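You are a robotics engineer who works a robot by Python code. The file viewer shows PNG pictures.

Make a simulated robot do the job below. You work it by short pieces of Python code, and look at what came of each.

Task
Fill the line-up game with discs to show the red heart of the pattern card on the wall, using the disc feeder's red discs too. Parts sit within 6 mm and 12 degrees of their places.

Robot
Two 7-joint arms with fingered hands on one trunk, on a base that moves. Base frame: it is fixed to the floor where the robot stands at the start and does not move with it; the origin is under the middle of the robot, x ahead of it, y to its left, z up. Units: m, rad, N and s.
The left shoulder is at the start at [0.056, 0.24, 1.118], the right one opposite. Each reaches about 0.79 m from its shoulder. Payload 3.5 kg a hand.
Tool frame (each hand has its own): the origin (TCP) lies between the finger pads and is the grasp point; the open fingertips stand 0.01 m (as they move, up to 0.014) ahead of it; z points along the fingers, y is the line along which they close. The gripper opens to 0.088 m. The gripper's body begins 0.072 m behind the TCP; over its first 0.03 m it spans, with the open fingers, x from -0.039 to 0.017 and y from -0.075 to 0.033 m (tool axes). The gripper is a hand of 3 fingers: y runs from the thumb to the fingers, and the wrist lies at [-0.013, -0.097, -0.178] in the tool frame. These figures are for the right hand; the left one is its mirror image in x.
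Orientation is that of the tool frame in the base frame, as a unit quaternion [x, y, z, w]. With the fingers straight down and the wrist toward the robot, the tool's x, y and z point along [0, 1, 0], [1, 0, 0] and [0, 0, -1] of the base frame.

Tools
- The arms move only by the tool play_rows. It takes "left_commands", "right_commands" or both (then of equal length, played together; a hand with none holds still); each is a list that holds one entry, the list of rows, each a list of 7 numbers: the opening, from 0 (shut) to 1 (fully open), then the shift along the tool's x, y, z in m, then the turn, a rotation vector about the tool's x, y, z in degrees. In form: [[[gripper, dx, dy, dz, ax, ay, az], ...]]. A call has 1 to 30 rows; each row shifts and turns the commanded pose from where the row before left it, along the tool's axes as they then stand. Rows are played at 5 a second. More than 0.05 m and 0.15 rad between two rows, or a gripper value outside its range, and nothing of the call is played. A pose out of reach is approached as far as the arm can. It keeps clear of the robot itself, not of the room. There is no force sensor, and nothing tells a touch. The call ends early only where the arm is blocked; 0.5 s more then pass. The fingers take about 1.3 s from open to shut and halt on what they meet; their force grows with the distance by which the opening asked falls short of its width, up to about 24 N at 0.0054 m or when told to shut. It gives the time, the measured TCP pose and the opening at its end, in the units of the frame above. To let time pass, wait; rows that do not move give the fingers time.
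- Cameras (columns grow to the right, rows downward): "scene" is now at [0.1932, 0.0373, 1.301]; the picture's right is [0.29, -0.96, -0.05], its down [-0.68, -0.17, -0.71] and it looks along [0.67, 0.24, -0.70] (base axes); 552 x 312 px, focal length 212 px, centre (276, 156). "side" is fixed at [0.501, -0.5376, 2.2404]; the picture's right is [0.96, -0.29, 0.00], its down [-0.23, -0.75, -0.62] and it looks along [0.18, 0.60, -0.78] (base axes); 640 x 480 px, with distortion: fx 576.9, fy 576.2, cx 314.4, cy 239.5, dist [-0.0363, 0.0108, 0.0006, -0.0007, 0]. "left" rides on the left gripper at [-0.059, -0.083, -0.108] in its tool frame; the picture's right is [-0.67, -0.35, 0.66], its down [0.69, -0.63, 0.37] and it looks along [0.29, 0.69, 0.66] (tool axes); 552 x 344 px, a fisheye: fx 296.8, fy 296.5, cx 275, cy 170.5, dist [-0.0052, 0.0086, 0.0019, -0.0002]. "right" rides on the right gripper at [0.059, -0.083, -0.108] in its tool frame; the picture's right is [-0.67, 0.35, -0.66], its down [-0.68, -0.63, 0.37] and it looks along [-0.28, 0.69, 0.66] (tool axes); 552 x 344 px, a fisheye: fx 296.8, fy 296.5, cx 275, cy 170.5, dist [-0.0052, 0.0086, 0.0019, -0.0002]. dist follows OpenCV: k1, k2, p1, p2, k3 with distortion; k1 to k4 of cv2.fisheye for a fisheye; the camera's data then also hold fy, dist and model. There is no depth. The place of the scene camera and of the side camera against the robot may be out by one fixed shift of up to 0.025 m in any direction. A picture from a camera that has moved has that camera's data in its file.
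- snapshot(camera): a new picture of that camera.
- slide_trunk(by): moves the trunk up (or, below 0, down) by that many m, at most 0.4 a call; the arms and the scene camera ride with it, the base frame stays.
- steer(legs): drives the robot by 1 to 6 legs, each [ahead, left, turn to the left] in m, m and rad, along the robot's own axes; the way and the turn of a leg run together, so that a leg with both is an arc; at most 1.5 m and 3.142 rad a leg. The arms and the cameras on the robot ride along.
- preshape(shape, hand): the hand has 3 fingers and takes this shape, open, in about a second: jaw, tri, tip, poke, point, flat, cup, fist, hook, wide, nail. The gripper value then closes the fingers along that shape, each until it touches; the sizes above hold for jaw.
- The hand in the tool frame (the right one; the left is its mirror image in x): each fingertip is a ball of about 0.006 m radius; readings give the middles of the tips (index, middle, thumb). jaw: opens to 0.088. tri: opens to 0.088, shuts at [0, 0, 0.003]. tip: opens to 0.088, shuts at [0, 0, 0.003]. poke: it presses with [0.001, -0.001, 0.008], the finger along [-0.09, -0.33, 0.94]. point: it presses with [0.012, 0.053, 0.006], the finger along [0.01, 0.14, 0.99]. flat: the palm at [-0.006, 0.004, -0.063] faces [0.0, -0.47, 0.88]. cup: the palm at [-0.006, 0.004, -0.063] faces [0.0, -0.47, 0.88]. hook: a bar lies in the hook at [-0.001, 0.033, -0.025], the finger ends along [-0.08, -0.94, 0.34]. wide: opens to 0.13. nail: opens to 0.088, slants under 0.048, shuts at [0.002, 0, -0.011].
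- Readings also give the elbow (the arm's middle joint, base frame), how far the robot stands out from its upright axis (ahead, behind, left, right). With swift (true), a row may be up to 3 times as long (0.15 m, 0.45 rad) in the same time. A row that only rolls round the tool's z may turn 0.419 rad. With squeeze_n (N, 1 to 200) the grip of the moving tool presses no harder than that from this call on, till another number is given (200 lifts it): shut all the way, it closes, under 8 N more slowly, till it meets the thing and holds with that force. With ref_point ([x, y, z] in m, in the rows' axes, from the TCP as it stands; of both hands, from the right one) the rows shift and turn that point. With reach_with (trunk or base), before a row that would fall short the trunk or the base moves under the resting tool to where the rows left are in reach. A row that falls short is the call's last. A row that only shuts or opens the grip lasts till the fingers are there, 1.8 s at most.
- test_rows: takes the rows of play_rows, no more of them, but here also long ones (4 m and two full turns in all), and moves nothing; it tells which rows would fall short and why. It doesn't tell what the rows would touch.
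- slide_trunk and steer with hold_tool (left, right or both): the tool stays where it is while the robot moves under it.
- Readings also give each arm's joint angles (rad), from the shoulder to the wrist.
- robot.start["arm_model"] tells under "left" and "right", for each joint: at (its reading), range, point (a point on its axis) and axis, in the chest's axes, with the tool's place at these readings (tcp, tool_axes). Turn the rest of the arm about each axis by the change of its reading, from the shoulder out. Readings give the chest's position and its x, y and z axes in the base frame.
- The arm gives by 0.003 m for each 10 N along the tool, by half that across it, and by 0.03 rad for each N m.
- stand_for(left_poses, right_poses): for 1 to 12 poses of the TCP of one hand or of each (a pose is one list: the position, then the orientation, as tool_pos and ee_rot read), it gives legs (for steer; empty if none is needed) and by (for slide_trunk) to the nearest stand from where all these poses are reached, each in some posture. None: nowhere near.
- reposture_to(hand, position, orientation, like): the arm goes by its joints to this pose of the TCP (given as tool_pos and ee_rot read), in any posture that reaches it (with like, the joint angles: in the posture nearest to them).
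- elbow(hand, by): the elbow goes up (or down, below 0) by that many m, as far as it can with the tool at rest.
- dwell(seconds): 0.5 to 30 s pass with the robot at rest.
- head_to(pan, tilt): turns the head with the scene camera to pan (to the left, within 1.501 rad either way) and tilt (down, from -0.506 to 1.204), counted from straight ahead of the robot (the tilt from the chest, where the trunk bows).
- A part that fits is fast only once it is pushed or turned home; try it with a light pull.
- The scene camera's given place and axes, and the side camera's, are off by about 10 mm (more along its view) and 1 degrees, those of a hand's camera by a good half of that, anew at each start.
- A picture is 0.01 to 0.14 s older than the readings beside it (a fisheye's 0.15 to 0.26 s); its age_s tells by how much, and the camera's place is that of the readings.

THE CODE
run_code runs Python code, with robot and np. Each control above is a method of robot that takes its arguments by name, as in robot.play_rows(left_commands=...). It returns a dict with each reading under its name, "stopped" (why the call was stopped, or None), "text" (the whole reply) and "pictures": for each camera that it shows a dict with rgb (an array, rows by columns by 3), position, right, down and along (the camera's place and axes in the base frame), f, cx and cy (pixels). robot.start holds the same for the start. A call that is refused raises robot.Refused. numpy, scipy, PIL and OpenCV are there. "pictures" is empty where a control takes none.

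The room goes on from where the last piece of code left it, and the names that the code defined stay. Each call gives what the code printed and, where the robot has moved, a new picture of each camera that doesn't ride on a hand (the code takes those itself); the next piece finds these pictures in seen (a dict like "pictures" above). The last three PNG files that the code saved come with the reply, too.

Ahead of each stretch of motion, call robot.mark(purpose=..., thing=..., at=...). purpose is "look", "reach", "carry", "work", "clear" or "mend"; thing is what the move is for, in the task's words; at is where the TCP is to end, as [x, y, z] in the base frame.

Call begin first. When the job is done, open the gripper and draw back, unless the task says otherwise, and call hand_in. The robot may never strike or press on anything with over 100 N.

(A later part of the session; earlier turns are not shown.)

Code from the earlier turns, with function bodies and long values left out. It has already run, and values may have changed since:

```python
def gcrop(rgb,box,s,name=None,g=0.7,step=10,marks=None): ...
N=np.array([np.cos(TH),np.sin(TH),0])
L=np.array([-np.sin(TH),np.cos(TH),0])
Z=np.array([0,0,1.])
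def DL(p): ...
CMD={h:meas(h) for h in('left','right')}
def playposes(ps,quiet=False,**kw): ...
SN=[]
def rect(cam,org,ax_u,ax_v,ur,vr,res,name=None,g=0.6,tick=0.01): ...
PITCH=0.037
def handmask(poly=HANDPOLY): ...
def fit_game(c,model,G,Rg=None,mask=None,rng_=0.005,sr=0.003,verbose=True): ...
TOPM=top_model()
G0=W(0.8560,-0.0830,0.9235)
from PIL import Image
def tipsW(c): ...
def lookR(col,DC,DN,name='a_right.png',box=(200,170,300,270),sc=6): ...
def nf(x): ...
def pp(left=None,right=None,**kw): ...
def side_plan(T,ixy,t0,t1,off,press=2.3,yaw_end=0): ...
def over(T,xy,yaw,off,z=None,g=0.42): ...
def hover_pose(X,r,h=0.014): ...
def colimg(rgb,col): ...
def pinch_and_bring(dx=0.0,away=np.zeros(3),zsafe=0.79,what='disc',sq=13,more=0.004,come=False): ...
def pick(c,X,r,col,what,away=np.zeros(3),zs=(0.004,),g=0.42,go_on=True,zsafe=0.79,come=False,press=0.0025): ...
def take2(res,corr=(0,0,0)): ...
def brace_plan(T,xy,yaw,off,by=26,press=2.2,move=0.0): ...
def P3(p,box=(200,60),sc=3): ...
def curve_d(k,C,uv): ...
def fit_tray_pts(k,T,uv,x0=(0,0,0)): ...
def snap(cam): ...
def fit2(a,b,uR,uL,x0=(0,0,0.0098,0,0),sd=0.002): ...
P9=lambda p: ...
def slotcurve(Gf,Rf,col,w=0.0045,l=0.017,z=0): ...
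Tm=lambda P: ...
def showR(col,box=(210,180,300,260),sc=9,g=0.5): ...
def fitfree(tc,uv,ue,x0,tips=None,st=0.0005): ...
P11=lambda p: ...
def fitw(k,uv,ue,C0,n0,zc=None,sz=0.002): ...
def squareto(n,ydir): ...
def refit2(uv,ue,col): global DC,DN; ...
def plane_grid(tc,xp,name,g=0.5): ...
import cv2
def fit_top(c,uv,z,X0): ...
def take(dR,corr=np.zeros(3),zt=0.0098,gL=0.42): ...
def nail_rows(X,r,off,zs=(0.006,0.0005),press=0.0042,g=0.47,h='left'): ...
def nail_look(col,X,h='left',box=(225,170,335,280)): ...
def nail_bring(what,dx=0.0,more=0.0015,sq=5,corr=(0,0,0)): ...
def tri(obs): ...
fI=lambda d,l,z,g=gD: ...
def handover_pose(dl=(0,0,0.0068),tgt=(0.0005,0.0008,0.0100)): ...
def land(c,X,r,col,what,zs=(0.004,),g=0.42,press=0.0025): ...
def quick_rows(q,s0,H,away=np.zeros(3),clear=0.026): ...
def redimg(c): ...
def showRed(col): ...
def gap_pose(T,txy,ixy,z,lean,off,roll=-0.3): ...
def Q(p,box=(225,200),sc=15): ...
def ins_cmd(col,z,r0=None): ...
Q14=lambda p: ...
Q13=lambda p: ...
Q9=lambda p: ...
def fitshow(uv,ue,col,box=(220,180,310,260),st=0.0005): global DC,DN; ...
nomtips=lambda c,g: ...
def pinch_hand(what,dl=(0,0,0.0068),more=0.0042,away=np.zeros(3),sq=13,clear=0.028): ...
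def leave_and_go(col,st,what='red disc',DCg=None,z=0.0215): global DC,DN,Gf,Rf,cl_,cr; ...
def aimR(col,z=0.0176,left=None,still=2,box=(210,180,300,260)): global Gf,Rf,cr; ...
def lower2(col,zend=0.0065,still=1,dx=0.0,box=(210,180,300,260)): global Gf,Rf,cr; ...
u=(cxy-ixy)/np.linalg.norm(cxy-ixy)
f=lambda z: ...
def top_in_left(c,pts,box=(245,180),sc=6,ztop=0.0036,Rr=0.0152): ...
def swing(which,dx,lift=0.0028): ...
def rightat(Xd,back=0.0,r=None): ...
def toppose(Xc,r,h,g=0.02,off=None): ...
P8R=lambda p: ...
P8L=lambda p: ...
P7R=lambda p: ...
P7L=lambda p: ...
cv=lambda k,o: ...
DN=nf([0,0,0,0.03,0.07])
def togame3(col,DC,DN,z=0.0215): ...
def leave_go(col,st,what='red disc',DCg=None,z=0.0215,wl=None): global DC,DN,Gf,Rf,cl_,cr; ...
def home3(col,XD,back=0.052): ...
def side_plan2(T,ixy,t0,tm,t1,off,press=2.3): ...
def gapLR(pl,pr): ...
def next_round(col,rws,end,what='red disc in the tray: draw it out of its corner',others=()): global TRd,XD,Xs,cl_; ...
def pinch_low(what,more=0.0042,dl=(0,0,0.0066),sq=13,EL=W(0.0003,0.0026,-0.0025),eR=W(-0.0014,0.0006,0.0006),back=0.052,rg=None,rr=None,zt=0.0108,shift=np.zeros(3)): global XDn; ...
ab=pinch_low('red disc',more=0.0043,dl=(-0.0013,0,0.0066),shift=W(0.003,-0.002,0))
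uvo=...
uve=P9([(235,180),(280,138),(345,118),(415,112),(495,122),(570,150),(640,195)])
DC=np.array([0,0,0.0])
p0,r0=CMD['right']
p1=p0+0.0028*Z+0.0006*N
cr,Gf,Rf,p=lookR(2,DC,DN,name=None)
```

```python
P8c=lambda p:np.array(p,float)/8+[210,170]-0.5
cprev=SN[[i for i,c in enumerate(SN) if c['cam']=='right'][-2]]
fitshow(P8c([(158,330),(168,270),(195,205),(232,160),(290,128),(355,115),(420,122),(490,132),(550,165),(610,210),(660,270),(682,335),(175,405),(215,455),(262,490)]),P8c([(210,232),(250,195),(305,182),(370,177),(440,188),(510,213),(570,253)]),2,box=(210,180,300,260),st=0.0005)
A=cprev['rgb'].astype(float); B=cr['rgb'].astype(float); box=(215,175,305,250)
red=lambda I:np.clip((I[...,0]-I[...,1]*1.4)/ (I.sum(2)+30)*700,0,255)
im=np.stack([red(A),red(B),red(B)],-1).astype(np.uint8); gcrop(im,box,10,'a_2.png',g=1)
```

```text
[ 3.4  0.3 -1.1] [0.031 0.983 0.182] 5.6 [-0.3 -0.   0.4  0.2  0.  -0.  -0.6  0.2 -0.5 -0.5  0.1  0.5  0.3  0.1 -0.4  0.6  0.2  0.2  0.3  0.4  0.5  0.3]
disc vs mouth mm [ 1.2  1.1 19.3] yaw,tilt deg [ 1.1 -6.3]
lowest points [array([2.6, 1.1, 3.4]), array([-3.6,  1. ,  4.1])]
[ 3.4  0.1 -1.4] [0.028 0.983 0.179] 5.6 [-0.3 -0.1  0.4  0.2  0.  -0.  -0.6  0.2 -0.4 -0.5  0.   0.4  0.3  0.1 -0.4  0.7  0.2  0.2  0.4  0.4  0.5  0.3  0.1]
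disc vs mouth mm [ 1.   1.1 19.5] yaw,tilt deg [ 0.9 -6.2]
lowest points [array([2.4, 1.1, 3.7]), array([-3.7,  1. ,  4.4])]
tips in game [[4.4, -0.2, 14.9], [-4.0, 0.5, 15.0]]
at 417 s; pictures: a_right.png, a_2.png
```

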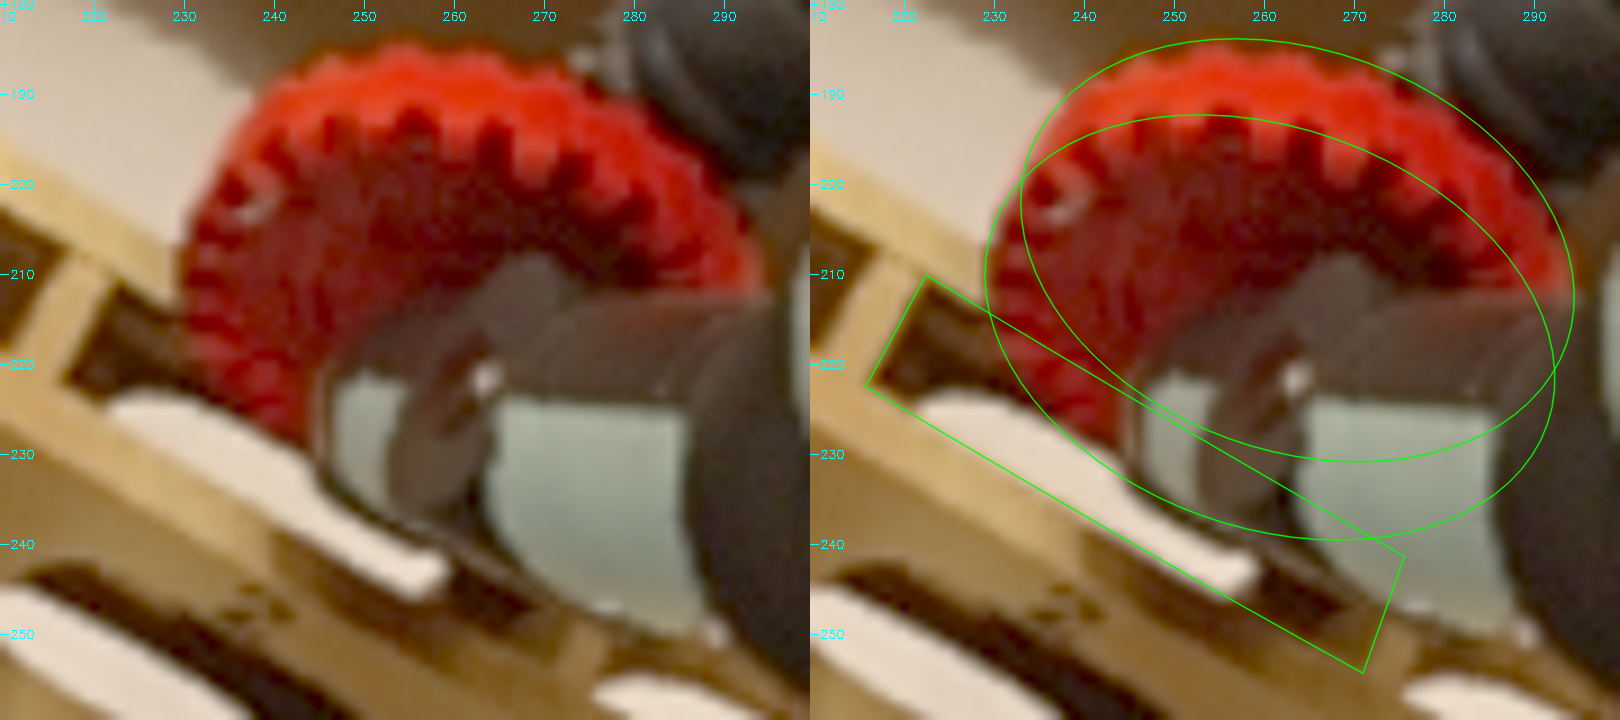

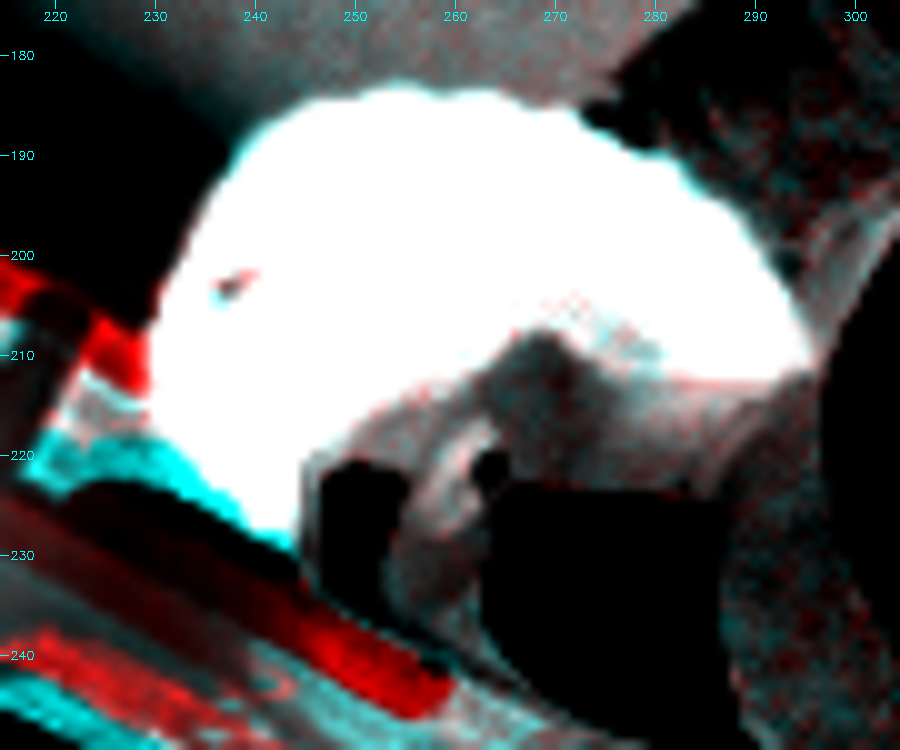

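```python
DC=np.array([0.0032,0.0004,-0.001]); DN=nf([0,0,0,0.025,0.15])
p0,r0=CMD['right']; p1=p0-0.0056*Z-0.0005*L+0.0001*N
robot.mark(purpose='carry',thing='red disc into column 2',at=[float(a) for a in p1])
pp(right=[(p0+0.5*(p1-p0),r0,0.0)]+[(p1,r0,0.0)]*3)
cprev=cr; cr,Gf,Rf,p=lookR(2,DC,DN,name=None); showR(2,box=(210,170,310,250),sc=8); print(cr['tips'][[0,2]].tolist())
```

```text
right n 4 t 418.2 dlz [ 0.856  -0.0483  0.9369] err mm [-1.8  1.4  2.8] deg [-0.08  0.2  -0.02] open 0.0 j [ 0.98  0.75 -0.75  1.18  1.19 -1.02  0.95]
game fit: off mm [-0.6  0.4 -1.2] rot deg [ 0.05  0.01 -0.09] n 239 rms 0.32
disc vs mouth mm [ 0.8  0.1 16.4] yaw,tilt deg [ 0.2 -4.4]
tips in game [[3.8, -1.1, 12.2], [-4.6, -0.3, 12.3]]
[[0.0011, 0.0032, 0.003], [0.0015, -0.0052, 0.0025]]
at 419 s; pictures: scene, side, a_right.png
```

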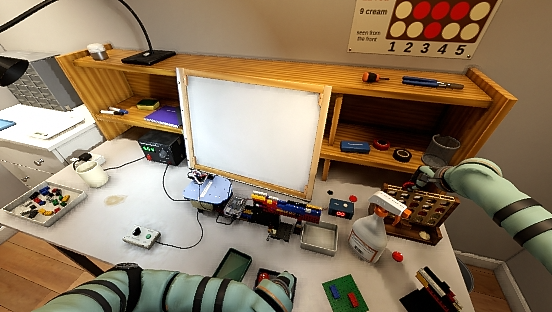

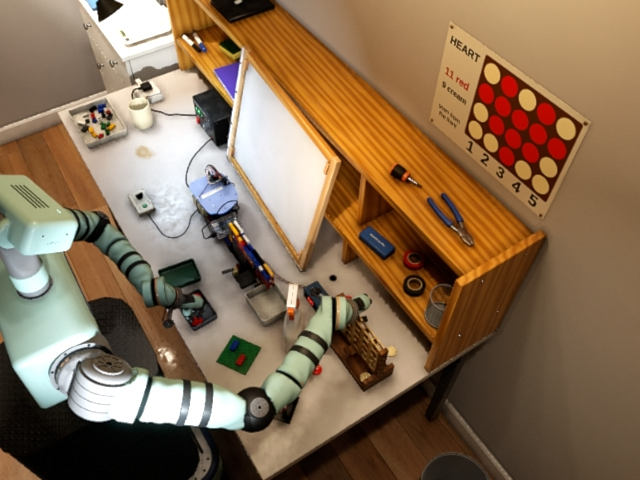

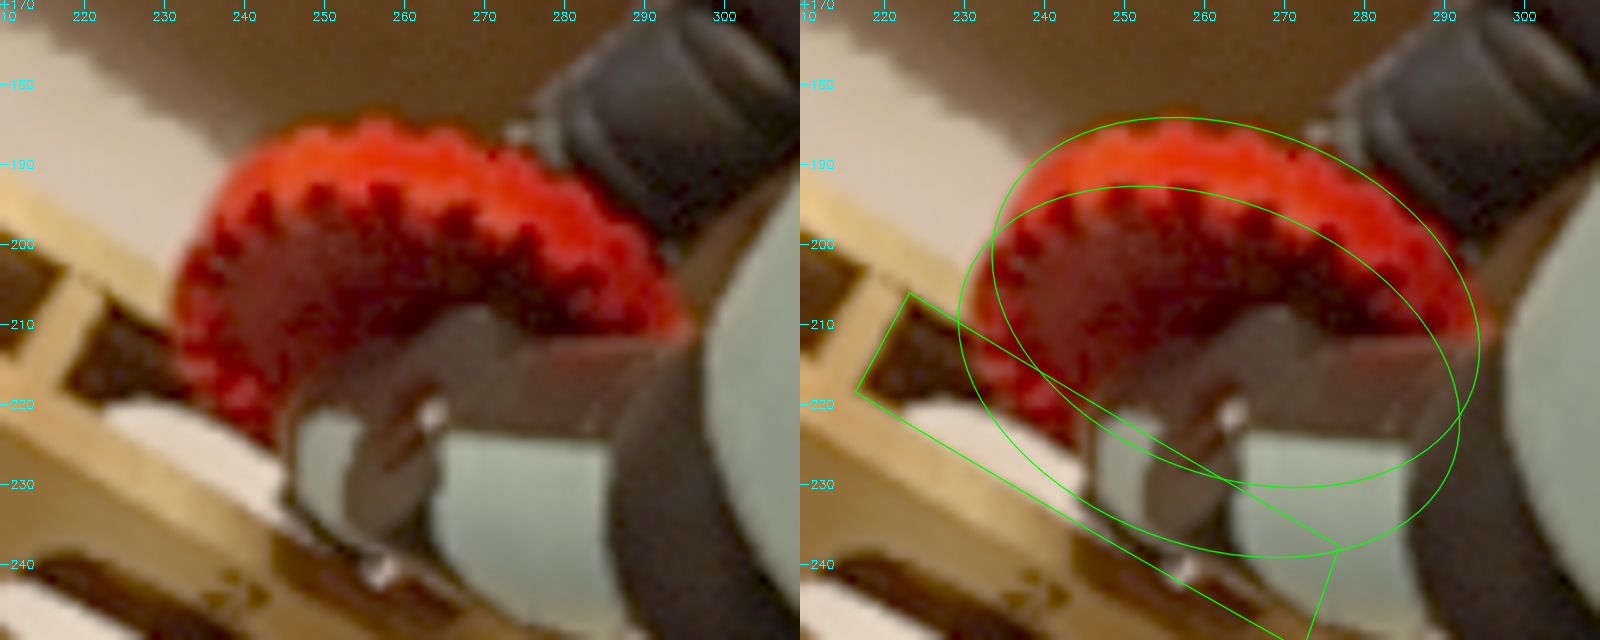

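```python
fitshow(P8c([(170,320),(178,260),(200,205),(235,160),(275,130),(320,120),(380,116),(445,126),(510,145),(570,180),(630,228),(672,285),(692,332),(178,375),(205,415),(240,438),(275,452)]),P8c([(215,230),(262,195),(322,181),(388,181),(458,196),(525,223),(580,262)]),2,box=(210,180,300,260),st=0.0005)
gcrop(cr['rgb'],(200,190,300,280),10,'a_2.png',g=0.5)
```

```text
[ 3.   1.8 -0.7] [0.073 0.993 0.096] 18.6 [-0.3 -0.   0.3 -0.1  0.3 -0.1 -0.2 -0.5 -0.3 -0.8 -0.6 -0.1  1.   0.9  1.  -0.1 -1.5  0.6  0.2  0.5  0.7  0.8  0.8  0.6]
disc vs mouth mm [ 2.2 -0.1 16.2] yaw,tilt deg [ 2.1 -0.8]
lowest points [array([5. , 0. , 0.5]), array([-1.2, -0.2,  0.6])]
[ 3.6  0.2 -2.5] [0.049 0.996 0.075] 21.4 [-0.4 -0.3  0.4 -0.2  0.2 -0.3 -0.3 -0.5 -0.2 -0.6 -0.5 -0.4  0.3  0.9  0.9 -0.3 -1.7  0.7  0.1  0.5  0.8  0.9  1.   0.8  0.6]
disc vs mouth mm [ 0.5  0.1 18. ] yaw,tilt deg [0.5 0. ]
lowest points [array([3.6, 0.2, 2.4]), array([-2.6,  0.1,  2.4])]
tips in game [[3.8, -1.1, 12.2], [-4.6, -0.3, 12.3]]
at 419 s; pictures: a_right.png, a_2.png
```

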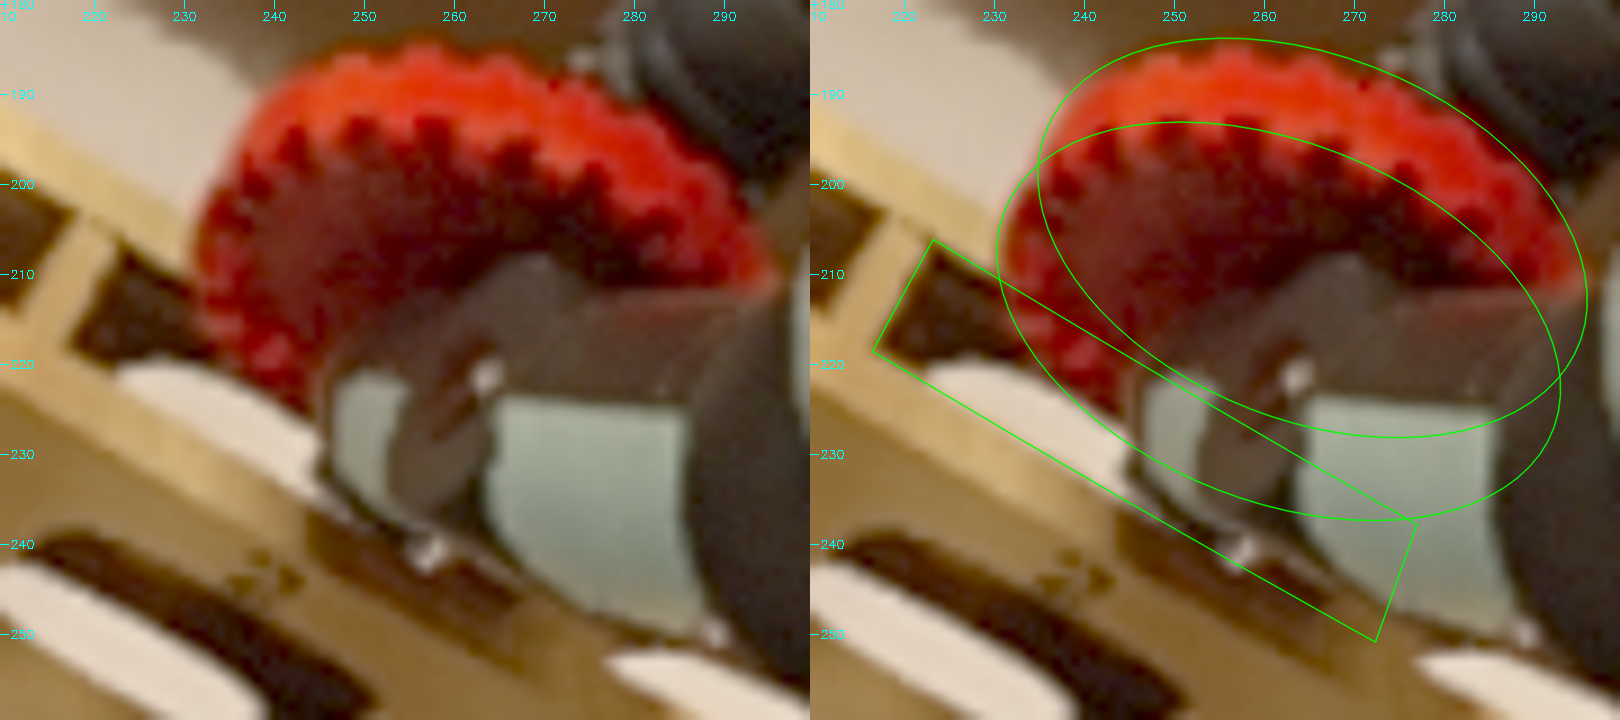

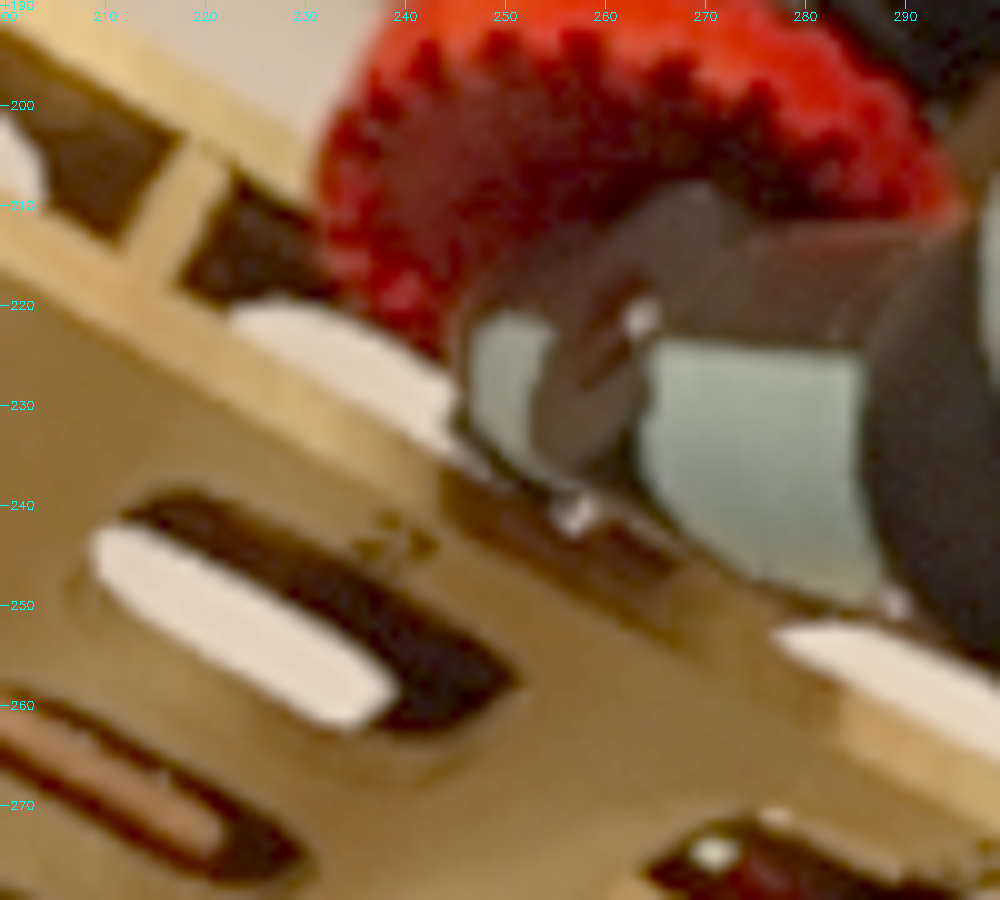

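```python
rc=[c for c in SN if c['cam']=='right'][-4:]
ims=[]
for c in rc:
    G_,R_,cc_=fit_game(c,TOPM,G0,mask=handmask()); o=G_+R_.apply([0,PITCH,0])
    # view rectified on the plane x=-3.1 mm (near face of a centred disc)
    im=rect(cc_,o+R_.apply([-0.0031,0,0]),-R_.apply([0,1,0]),-Z,(-0.022,0.022),(-0.04,0.008),0.00011,g=0.5,tick=0).copy()
    s_=1/0.11; cv2.circle(im,(int(22*s_),int((40-15.6)*s_)),int(15.6*s_),(0,255,0),1,cv2.LINE_AA); cv2.line(im,(0,int(40*s_)),(999,int(40*s_)),(0,255,255),1); ims.append(im)
Image.fromarray(np.hstack(ims)).save('a_2.png')
```

```text
game fit: off mm [-0.2  0.6 -0.7] rot deg [ 0.09 -0.   -0.4 ] n 270 rms 0.33
game fit: off mm [0.1 0.1 0.5] rot deg [ 0.05  0.   -0.05] n 237 rms 0.32
game fit: off mm [-1.2  0.7 -1.2] rot deg [ 0.03  0.   -0.04] n 246 rms 0.32
game fit: off mm [-0.6  0.4 -1.2] rot deg [ 0.05  0.01 -0.09] n 239 rms 0.32
at 419 s; pictures: a_2.png
```

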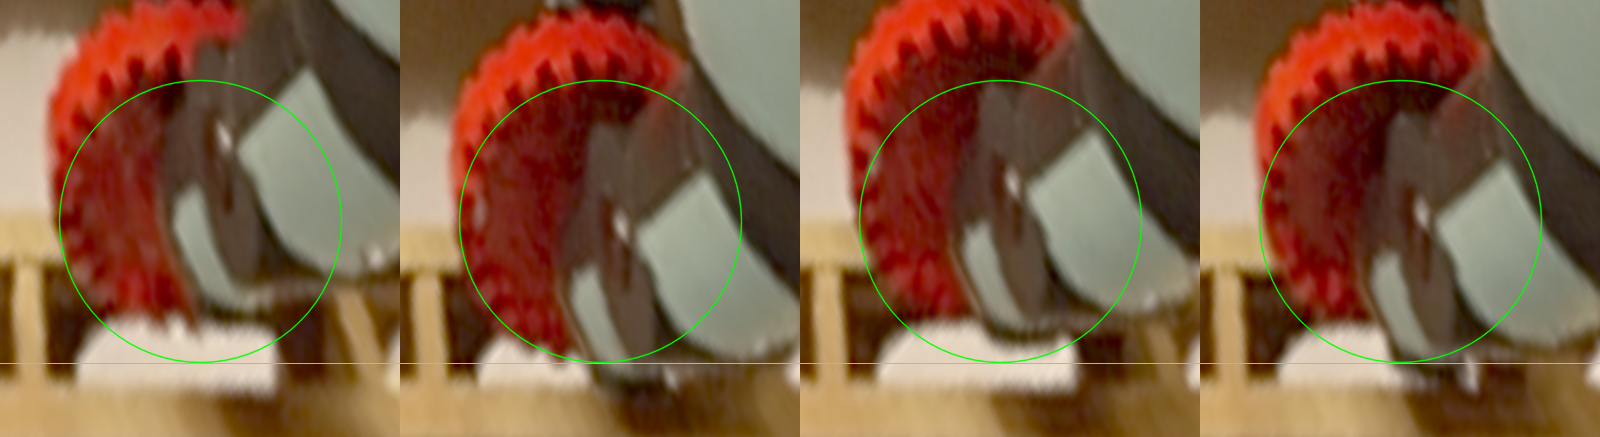

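```python
def rview(c,col,G_=None,R_=None,zc=None):
    G_,R_,cc_=fit_game(c,TOPM,G0,mask=handmask()); o=G_+R_.apply([0,(3-col)*PITCH,0])
    im=rect(cc_,o+R_.apply([-0.0031,0,0]),-R_.apply([0,1,0]),-Z,(-0.022,0.022),(-0.044,0.012),0.0001,g=0.5,tick=0).copy()
    cv2.circle(im,(220,int(440-10*(15.6 if zc is None else zc))),156,(0,255,0),1,cv2.LINE_AA); cv2.line(im,(0,440),(999,440),(0,255,255),1); return im
cs2=cr
p0,r0=CMD['right']; p1=p0+0.0044*Z-0.0021*N
robot.mark(purpose='mend',thing='red disc caught on the slot wall: centre it',at=[float(a) for a in p1])
pp(right=[(p0+0.0044*Z,r0,0.0)]+[(p1,r0,0.0)]*3)
cr,Gf,Rf,p=lookR(2,DC,DN,name=None); print('tips in game',[((Rf.inv().apply(tipsW(cr)[t]-Gf)-[0,PITCH,0])*1000).round(1).tolist() for t in(0,2)])
Image.fromarray(np.hstack([rview(cs2,2),rview(cr,2)])).save('a_2.png')
```

```text
right n 4 t 419.8 dlz [ 0.8541 -0.0485  0.9394] err mm [-1.6  1.2  0.9] deg [-0.07  0.2  -0.1 ] open 0.0005 j [ 0.98  0.76 -0.74  1.2   1.19 -1.03  0.97]
game fit: off mm [-0.1 -0.8 -0.6] rot deg [ 0.07 -0.   -0.06] n 233 rms 0.31
disc vs mouth mm [-1.9  1.1 19.8] yaw,tilt deg [0.5 0. ]
tips in game [[1.4, -0.1, 14.1], [-7.0, 0.7, 14.1]]
game fit: off mm [-0.6  0.4 -1.2] rot deg [ 0.05  0.01 -0.09] n 239 rms 0.32
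game fit: off mm [-0.1 -0.8 -0.6] rot deg [ 0.07 -0.   -0.06] n 233 rms 0.31
at 420 s; pictures: scene, side, a_2.png
```

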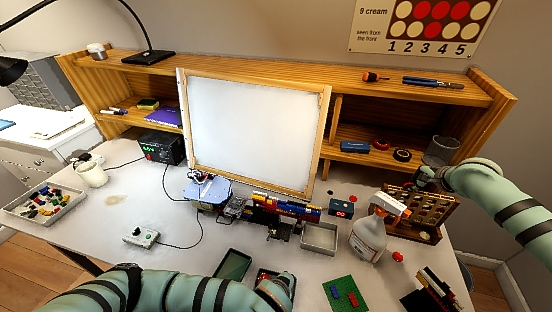

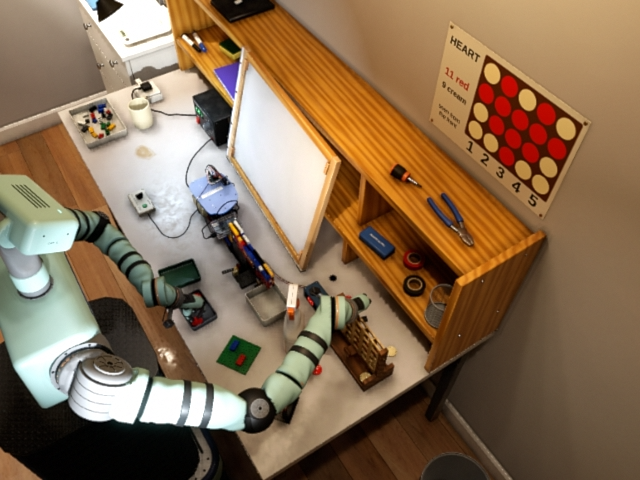

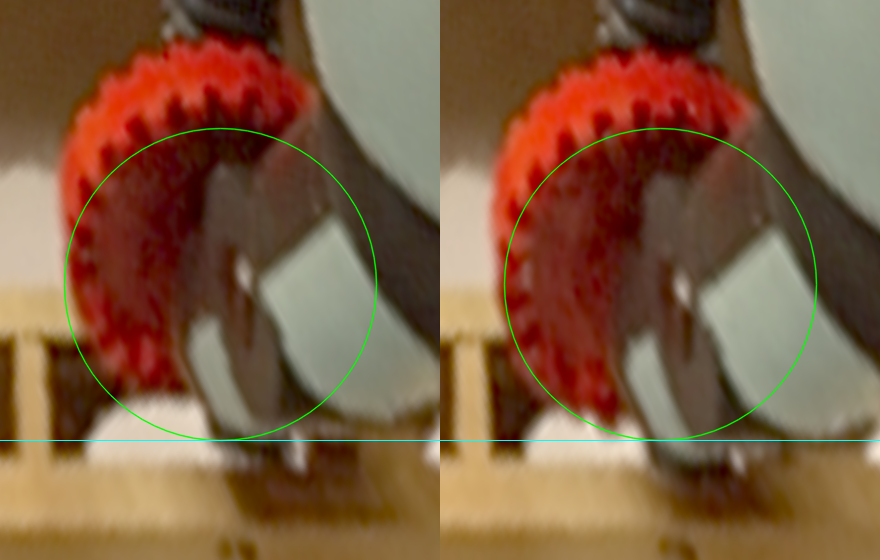

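```python
cs3=cr; p0,r0=CMD['right']; p1=p0-0.0062*Z+0.0002*N-0.0005*L
robot.mark(purpose='carry',thing='red disc into column 2',at=[float(a) for a in p1])
pp(right=[(p0+0.4*(p1-p0),r0,0.0)]+[(p1,r0,0.0)]*3)
cr,Gf,Rf,p=lookR(2,DC,DN,name=None); print('tips in game',[((Rf.inv().apply(tipsW(cr)[t]-Gf)-[0,PITCH,0])*1000).round(1).tolist() for t in(0,2)])
Image.fromarray(np.hstack([rview(cs3,2),rview(cr,2)])).save('a_2.png'); Image.fromarray(np.hstack([gcrop(c['rgb'],(210,170,310,260),8,None,g=0.5) for c in(cs3,cr)])).save('a_right.png')
```

```text
right n 4 t 420.7 dlz [ 0.8546 -0.0497  0.9336] err mm [-1.3  0.5  1.3] deg [-0.07  0.2  -0.1 ] open 0.0006 j [ 0.98  0.75 -0.75  1.19  1.18 -1.02  0.96]
game fit: off mm [-0.2 -0.7 -0.9] rot deg [ 0.09 -0.01 -0.08] n 232 rms 0.32
disc vs mouth mm [-1.3 -0.1 14.3] yaw,tilt deg [0.5 0. ]
tips in game [[2.0, -1.3, 8.6], [-6.4, -0.6, 8.7]]
game fit: off mm [-0.1 -0.8 -0.6] rot deg [ 0.07 -0.   -0.06] n 233 rms 0.31
game fit: off mm [-0.2 -0.7 -0.9] rot deg [ 0.09 -0.01 -0.08] n 232 rms 0.32
at 421 s; pictures: scene, side, a_2.png, a_right.png
```

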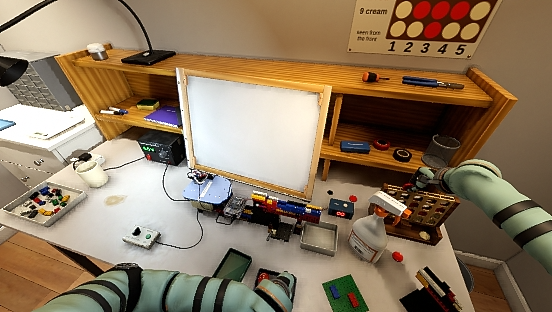

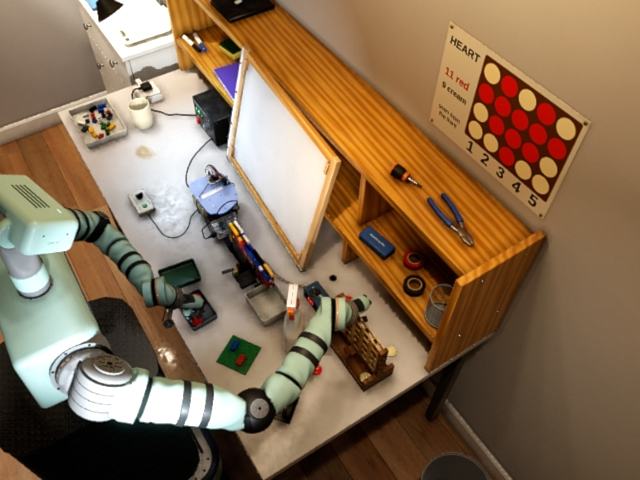

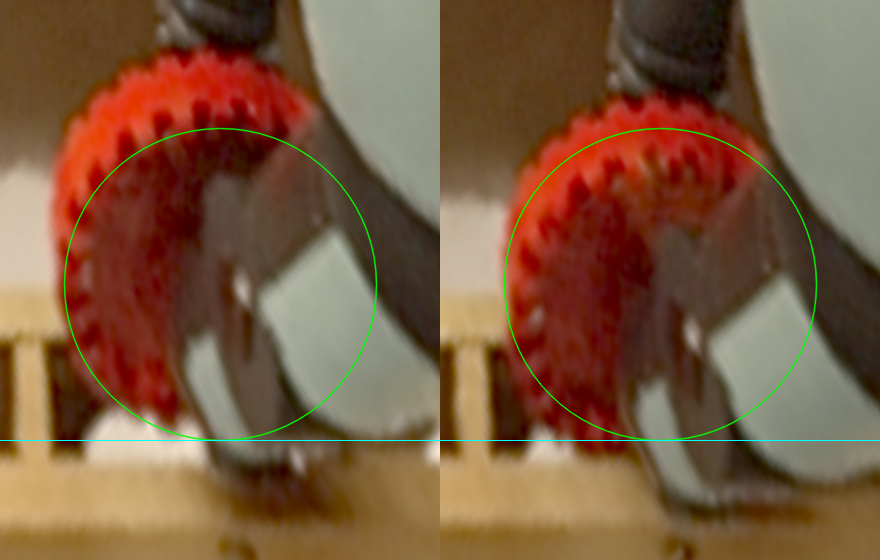

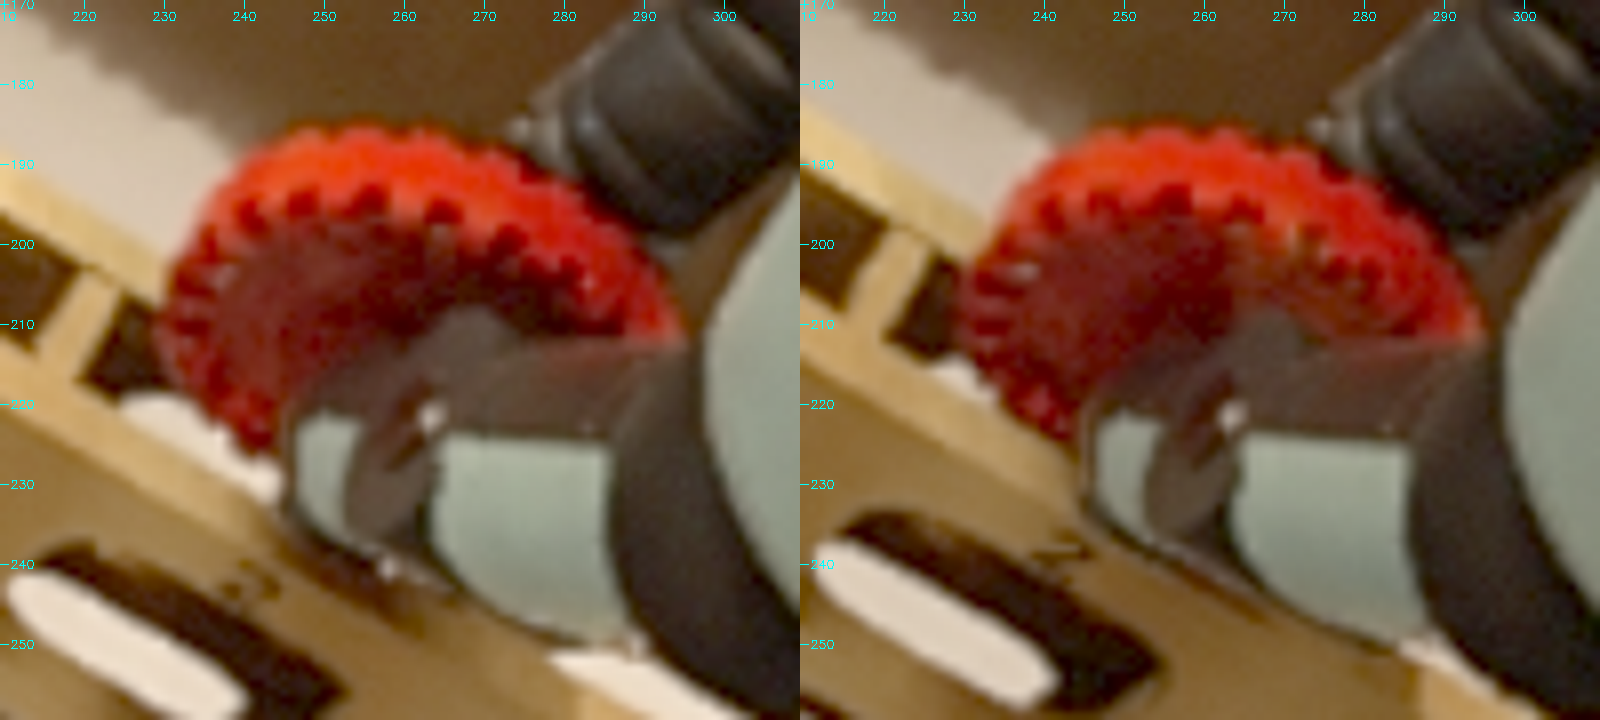

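```python
def release2(col,g=0.125,dz=0.0,name='a_right.png'):
    p0,r0=CMD['right']; robot.mark(purpose='clear',thing='disc in column %d'%col,at=[float(a) for a in p0])
    playposes({'right':([(p0-dz*Z,r0,0.0)] if dz else [])+[(p0-dz*Z,r0,g)]*2},squeeze_n=10,quiet=True); c=snap('right'); Gf_,Rf_,cc_=fit_game(c,TOPM,G0,mask=handmask())
    a=gcrop(c['rgb'],(0,60,330,344),2.1,None,step=0); b=rect(cc_,Gf_+Rf_.apply([-0.004,0,0]),-Rf_.apply([0,1,0]),-Z,(-0.1,0.1),(-0.009,0.14),0.00025,g=0.6,tick=0)
    h=min(len(a),len(b)); Image.fromarray(np.hstack([a[:h],b[:h]])).save(name); print(c['tips'][[0,2]].tolist()); return c
c=release2(2,dz=0.0006)
```

```text
game fit: off mm [ 0.  -0.4 -0.4] rot deg [ 0.07 -0.   -0.09] n 223 rms 0.3
[[0.001, 0.0076, 0.0013], [-0.0004, -0.0084, 0.0014]]
at 423 s; pictures: scene, side, a_right.png
```

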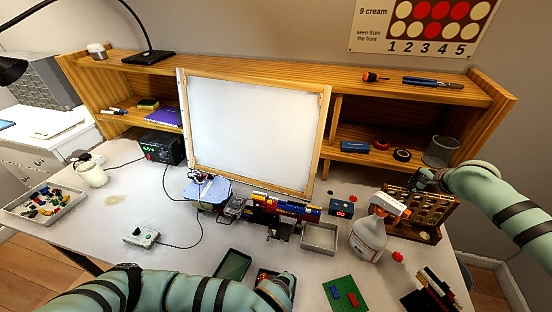

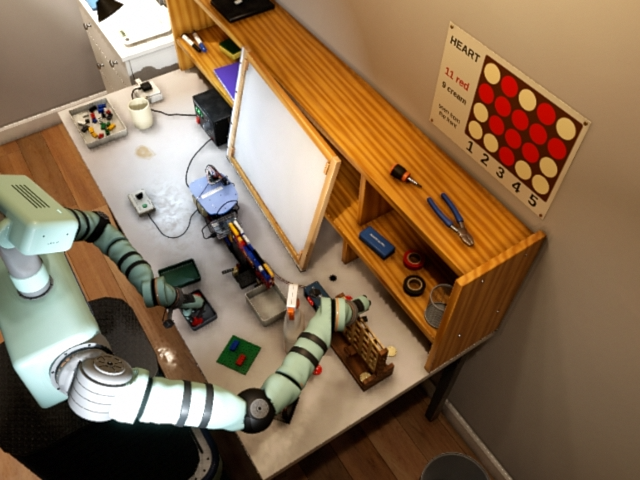

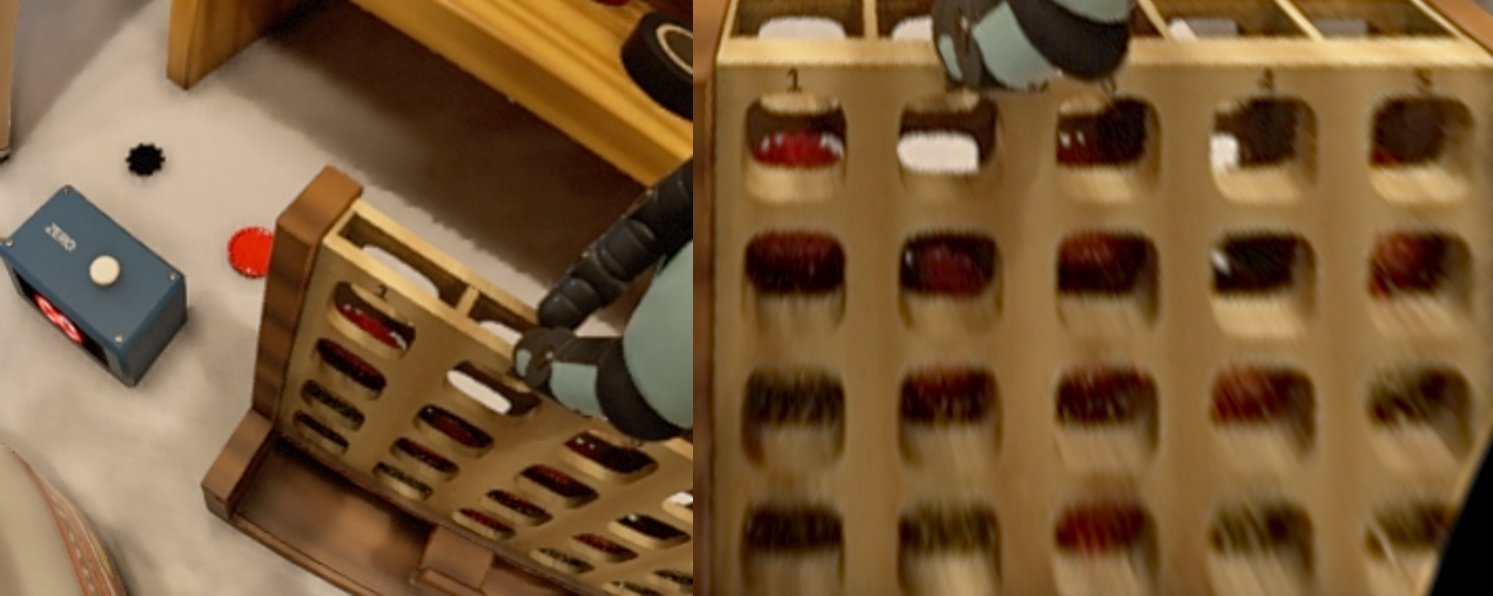

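```python
x=fit2(*ab,P8R([(138,360),(150,410),(185,462),(235,495),(290,528),(245,220),(300,212),(360,218),(440,235),(500,275)]),P8L([(1110,85),(1060,115),(985,185),(948,290),(938,380),(955,470),(1325,480),(1360,400),(1378,320)]),x0=(-0.002,0,0.011,0,0))
for c in [c for c in SN if c['cam']=='right'][-30:]: print(c['id'],(c['tips'][[0,2]]*1000).round(1).tolist())
```

```text
in right tool [-0.5 -1.1 10.3] [ 0.07  1.   -0.01] hand offset [ 0.7  0.5 -0.3] in left tool [-0.1  1.6  6. ] [-0.01  0.07  1.  ] [-0.   0.3  0.7 -0.2 -0.3 -0.5 -0.1  0.1  1.  -0.1  0.5 -0.3  0.2 -0.8 -0.4  0.6  0.2 -0.5 -0.1  0.2  0.1 -0.1  0.1 -0. ]
201 [[-0.8, 14.9, 2.8], [0.4, -15.7, 2.2]]
205 [[1.6, 7.2, 4.0], [-0.2, -6.7, 1.2]]
207 [[1.6, 7.4, 4.0], [0.3, -7.0, 2.2]]
209 [[1.5, 7.6, 4.1], [0.8, -7.2, 3.3]]
210 [[1.5, 7.6, 4.1], [0.8, -7.2, 3.3]]
211 [[0.7, 16.2, 3.2], [-1.0, -15.0, 2.7]]
215 [[1.0, 2.2, 2.6], [0.0, -5.9, 2.8]]
225 [[2.2, 6.4, 3.5], [-0.4, -6.2, 1.7]]
227 [[3.2, 6.7, 4.5], [-0.4, -6.2, 1.7]]
229 [[3.2, 6.7, 4.5], [3.4, -6.7, 3.0]]
231 [[3.2, 6.7, 4.5], [3.4, -6.7, 3.0]]
233 [[0.9, 8.1, 3.0], [0.7, -7.0, 2.3]]
236 [[0.9, 8.1, 3.0], [0.7, -7.0, 2.3]]
238 [[0.9, 8.1, 3.0], [0.7, -7.0, 2.3]]
239 [[0.9, 8.1, 3.0], [0.7, -7.0, 2.3]]
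240 [[-0.1, 14.9, 4.5], [-0.5, -15.1, 2.6]]
243 [[0.9, 5.5, 3.6], [0.8, -7.8, 2.7]]
245 [[0.7, 5.1, 2.6], [0.9, -9.2, 2.4]]
247 [[0.7, 5.1, 2.6], [0.9, -9.2, 2.4]]
249 [[0.7, 5.1, 2.6], [0.9, -9.2, 2.4]]
250 [[0.2, 15.2, 3.8], [0.8, -14.5, 1.7]]
253 [[0.7, 7.7, 4.2], [-0.7, -5.6, 2.4]]
255 [[0.8, 6.3, 4.3], [0.1, -8.0, 3.7]]
257 [[0.8, 6.3, 4.3], [0.1, -8.0, 3.7]]
259 [[1.1, 3.2, 3.0], [1.5, -5.2, 2.5]]
260 [[1.1, 3.2, 3.0], [1.5, -5.2, 2.5]]
261 [[1.1, 3.2, 3.0], [1.5, -5.2, 2.5]]
262 [[1.1, 3.2, 3.0], [1.5, -5.2, 2.5]]
263 [[1.1, 3.2, 3.0], [1.5, -5.2, 2.5]]
264 [[1.0, 7.6, 1.3], [-0.4, -8.4, 1.4]]
at 423 s; pictures: a_2.png
```

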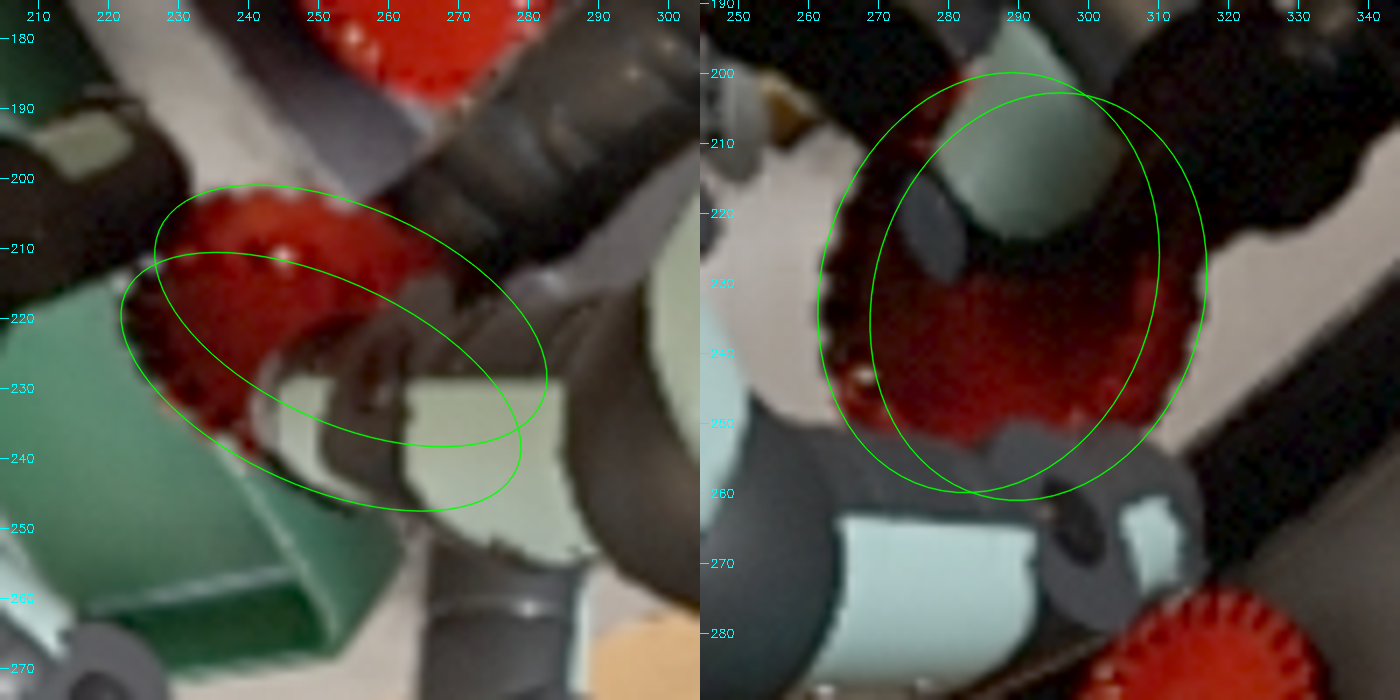

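```python
import io,contextlib
def thumb_v(c):
    I=c['rgb'].astype(float); g=I[...,1][216:242,268:283].mean(1); d=np.diff(g); i=d.argmax(); w=np.clip(d[max(0,i-2):i+3],0,None); return 216+0.5+(np.arange(max(0,i-2),max(0,i-2)+len(w))*w).sum()/w.sum()
H_=[]
for c in SN:
    if c['cam']!='right' or 'tp' not in c: continue
    q=DL(c['tp']); t=c['tips']
    if abs(q[0]-0.855)<0.012 and 0.925<q[2]<0.962 and abs(t[0,1]-t[2,1])<0.0165 and t[0,2]>-0.002:
        with contextlib.redirect_stdout(io.StringIO()): G_,R_,cc_=fit_game(c,TOPM,G0,mask=handmask())
        H_.append((c,G_,R_,thumb_v(c)))
A=np.array([[h[3],h[0]['tips'][2,1]*1000] for h in H_]); u=np.unique(A[:,1]); Au=np.array([[A[A[:,1]==k,0].mean(),k] for k in u]); cf=np.polyfit(Au[:,0],Au[:,1],1); print(cf,np.std(np.polyval(cf,Au[:,0])-Au[:,1]))
tiles=[]
for c,G_,R_,v in H_:
    yt=np.polyval(cf,v); P_=R_.inv().apply(c['tp']+c['tr'].apply([0.0005,(yt+7.15)*1e-3,0.003])-G_)*1000; col=int(round(3-P_[1]/PITCH/1000))
    print(c['id'],'col',col,'v %.1f yt %.1f read'%(v,yt),(c['tips'][[0,2],1]*1000).round(1),'mid x %.1f z %.1f'%(P_[0],P_[2]),'tooly in game',R_.inv().apply(c['tr'].apply([0,1,0])).round(3))
    im=gcrop(c['rgb'],(212,178,302,258),2.2,None,g=0.5,step=0).copy(); cv2.putText(im,str(c['id']),(3,14),0,0.5,(0,255,255),1); tiles.append(im)
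while len(tiles)%8: tiles.append(tiles[0]*0)
Image.fromarray(np.vstack([np.hstack(tiles[i:i+8]) for i in range(0,len(tiles),8)])).save('a_2.png')
```

```text
Traceback (most recent call last):
  File "code309", line 7, in <module>
    q=DL(c['tp']); t=c['tips']
                     ~^^^^^^^^
KeyError: 'tips'
at 423 s; pictures: none, as the robot has not moved
```

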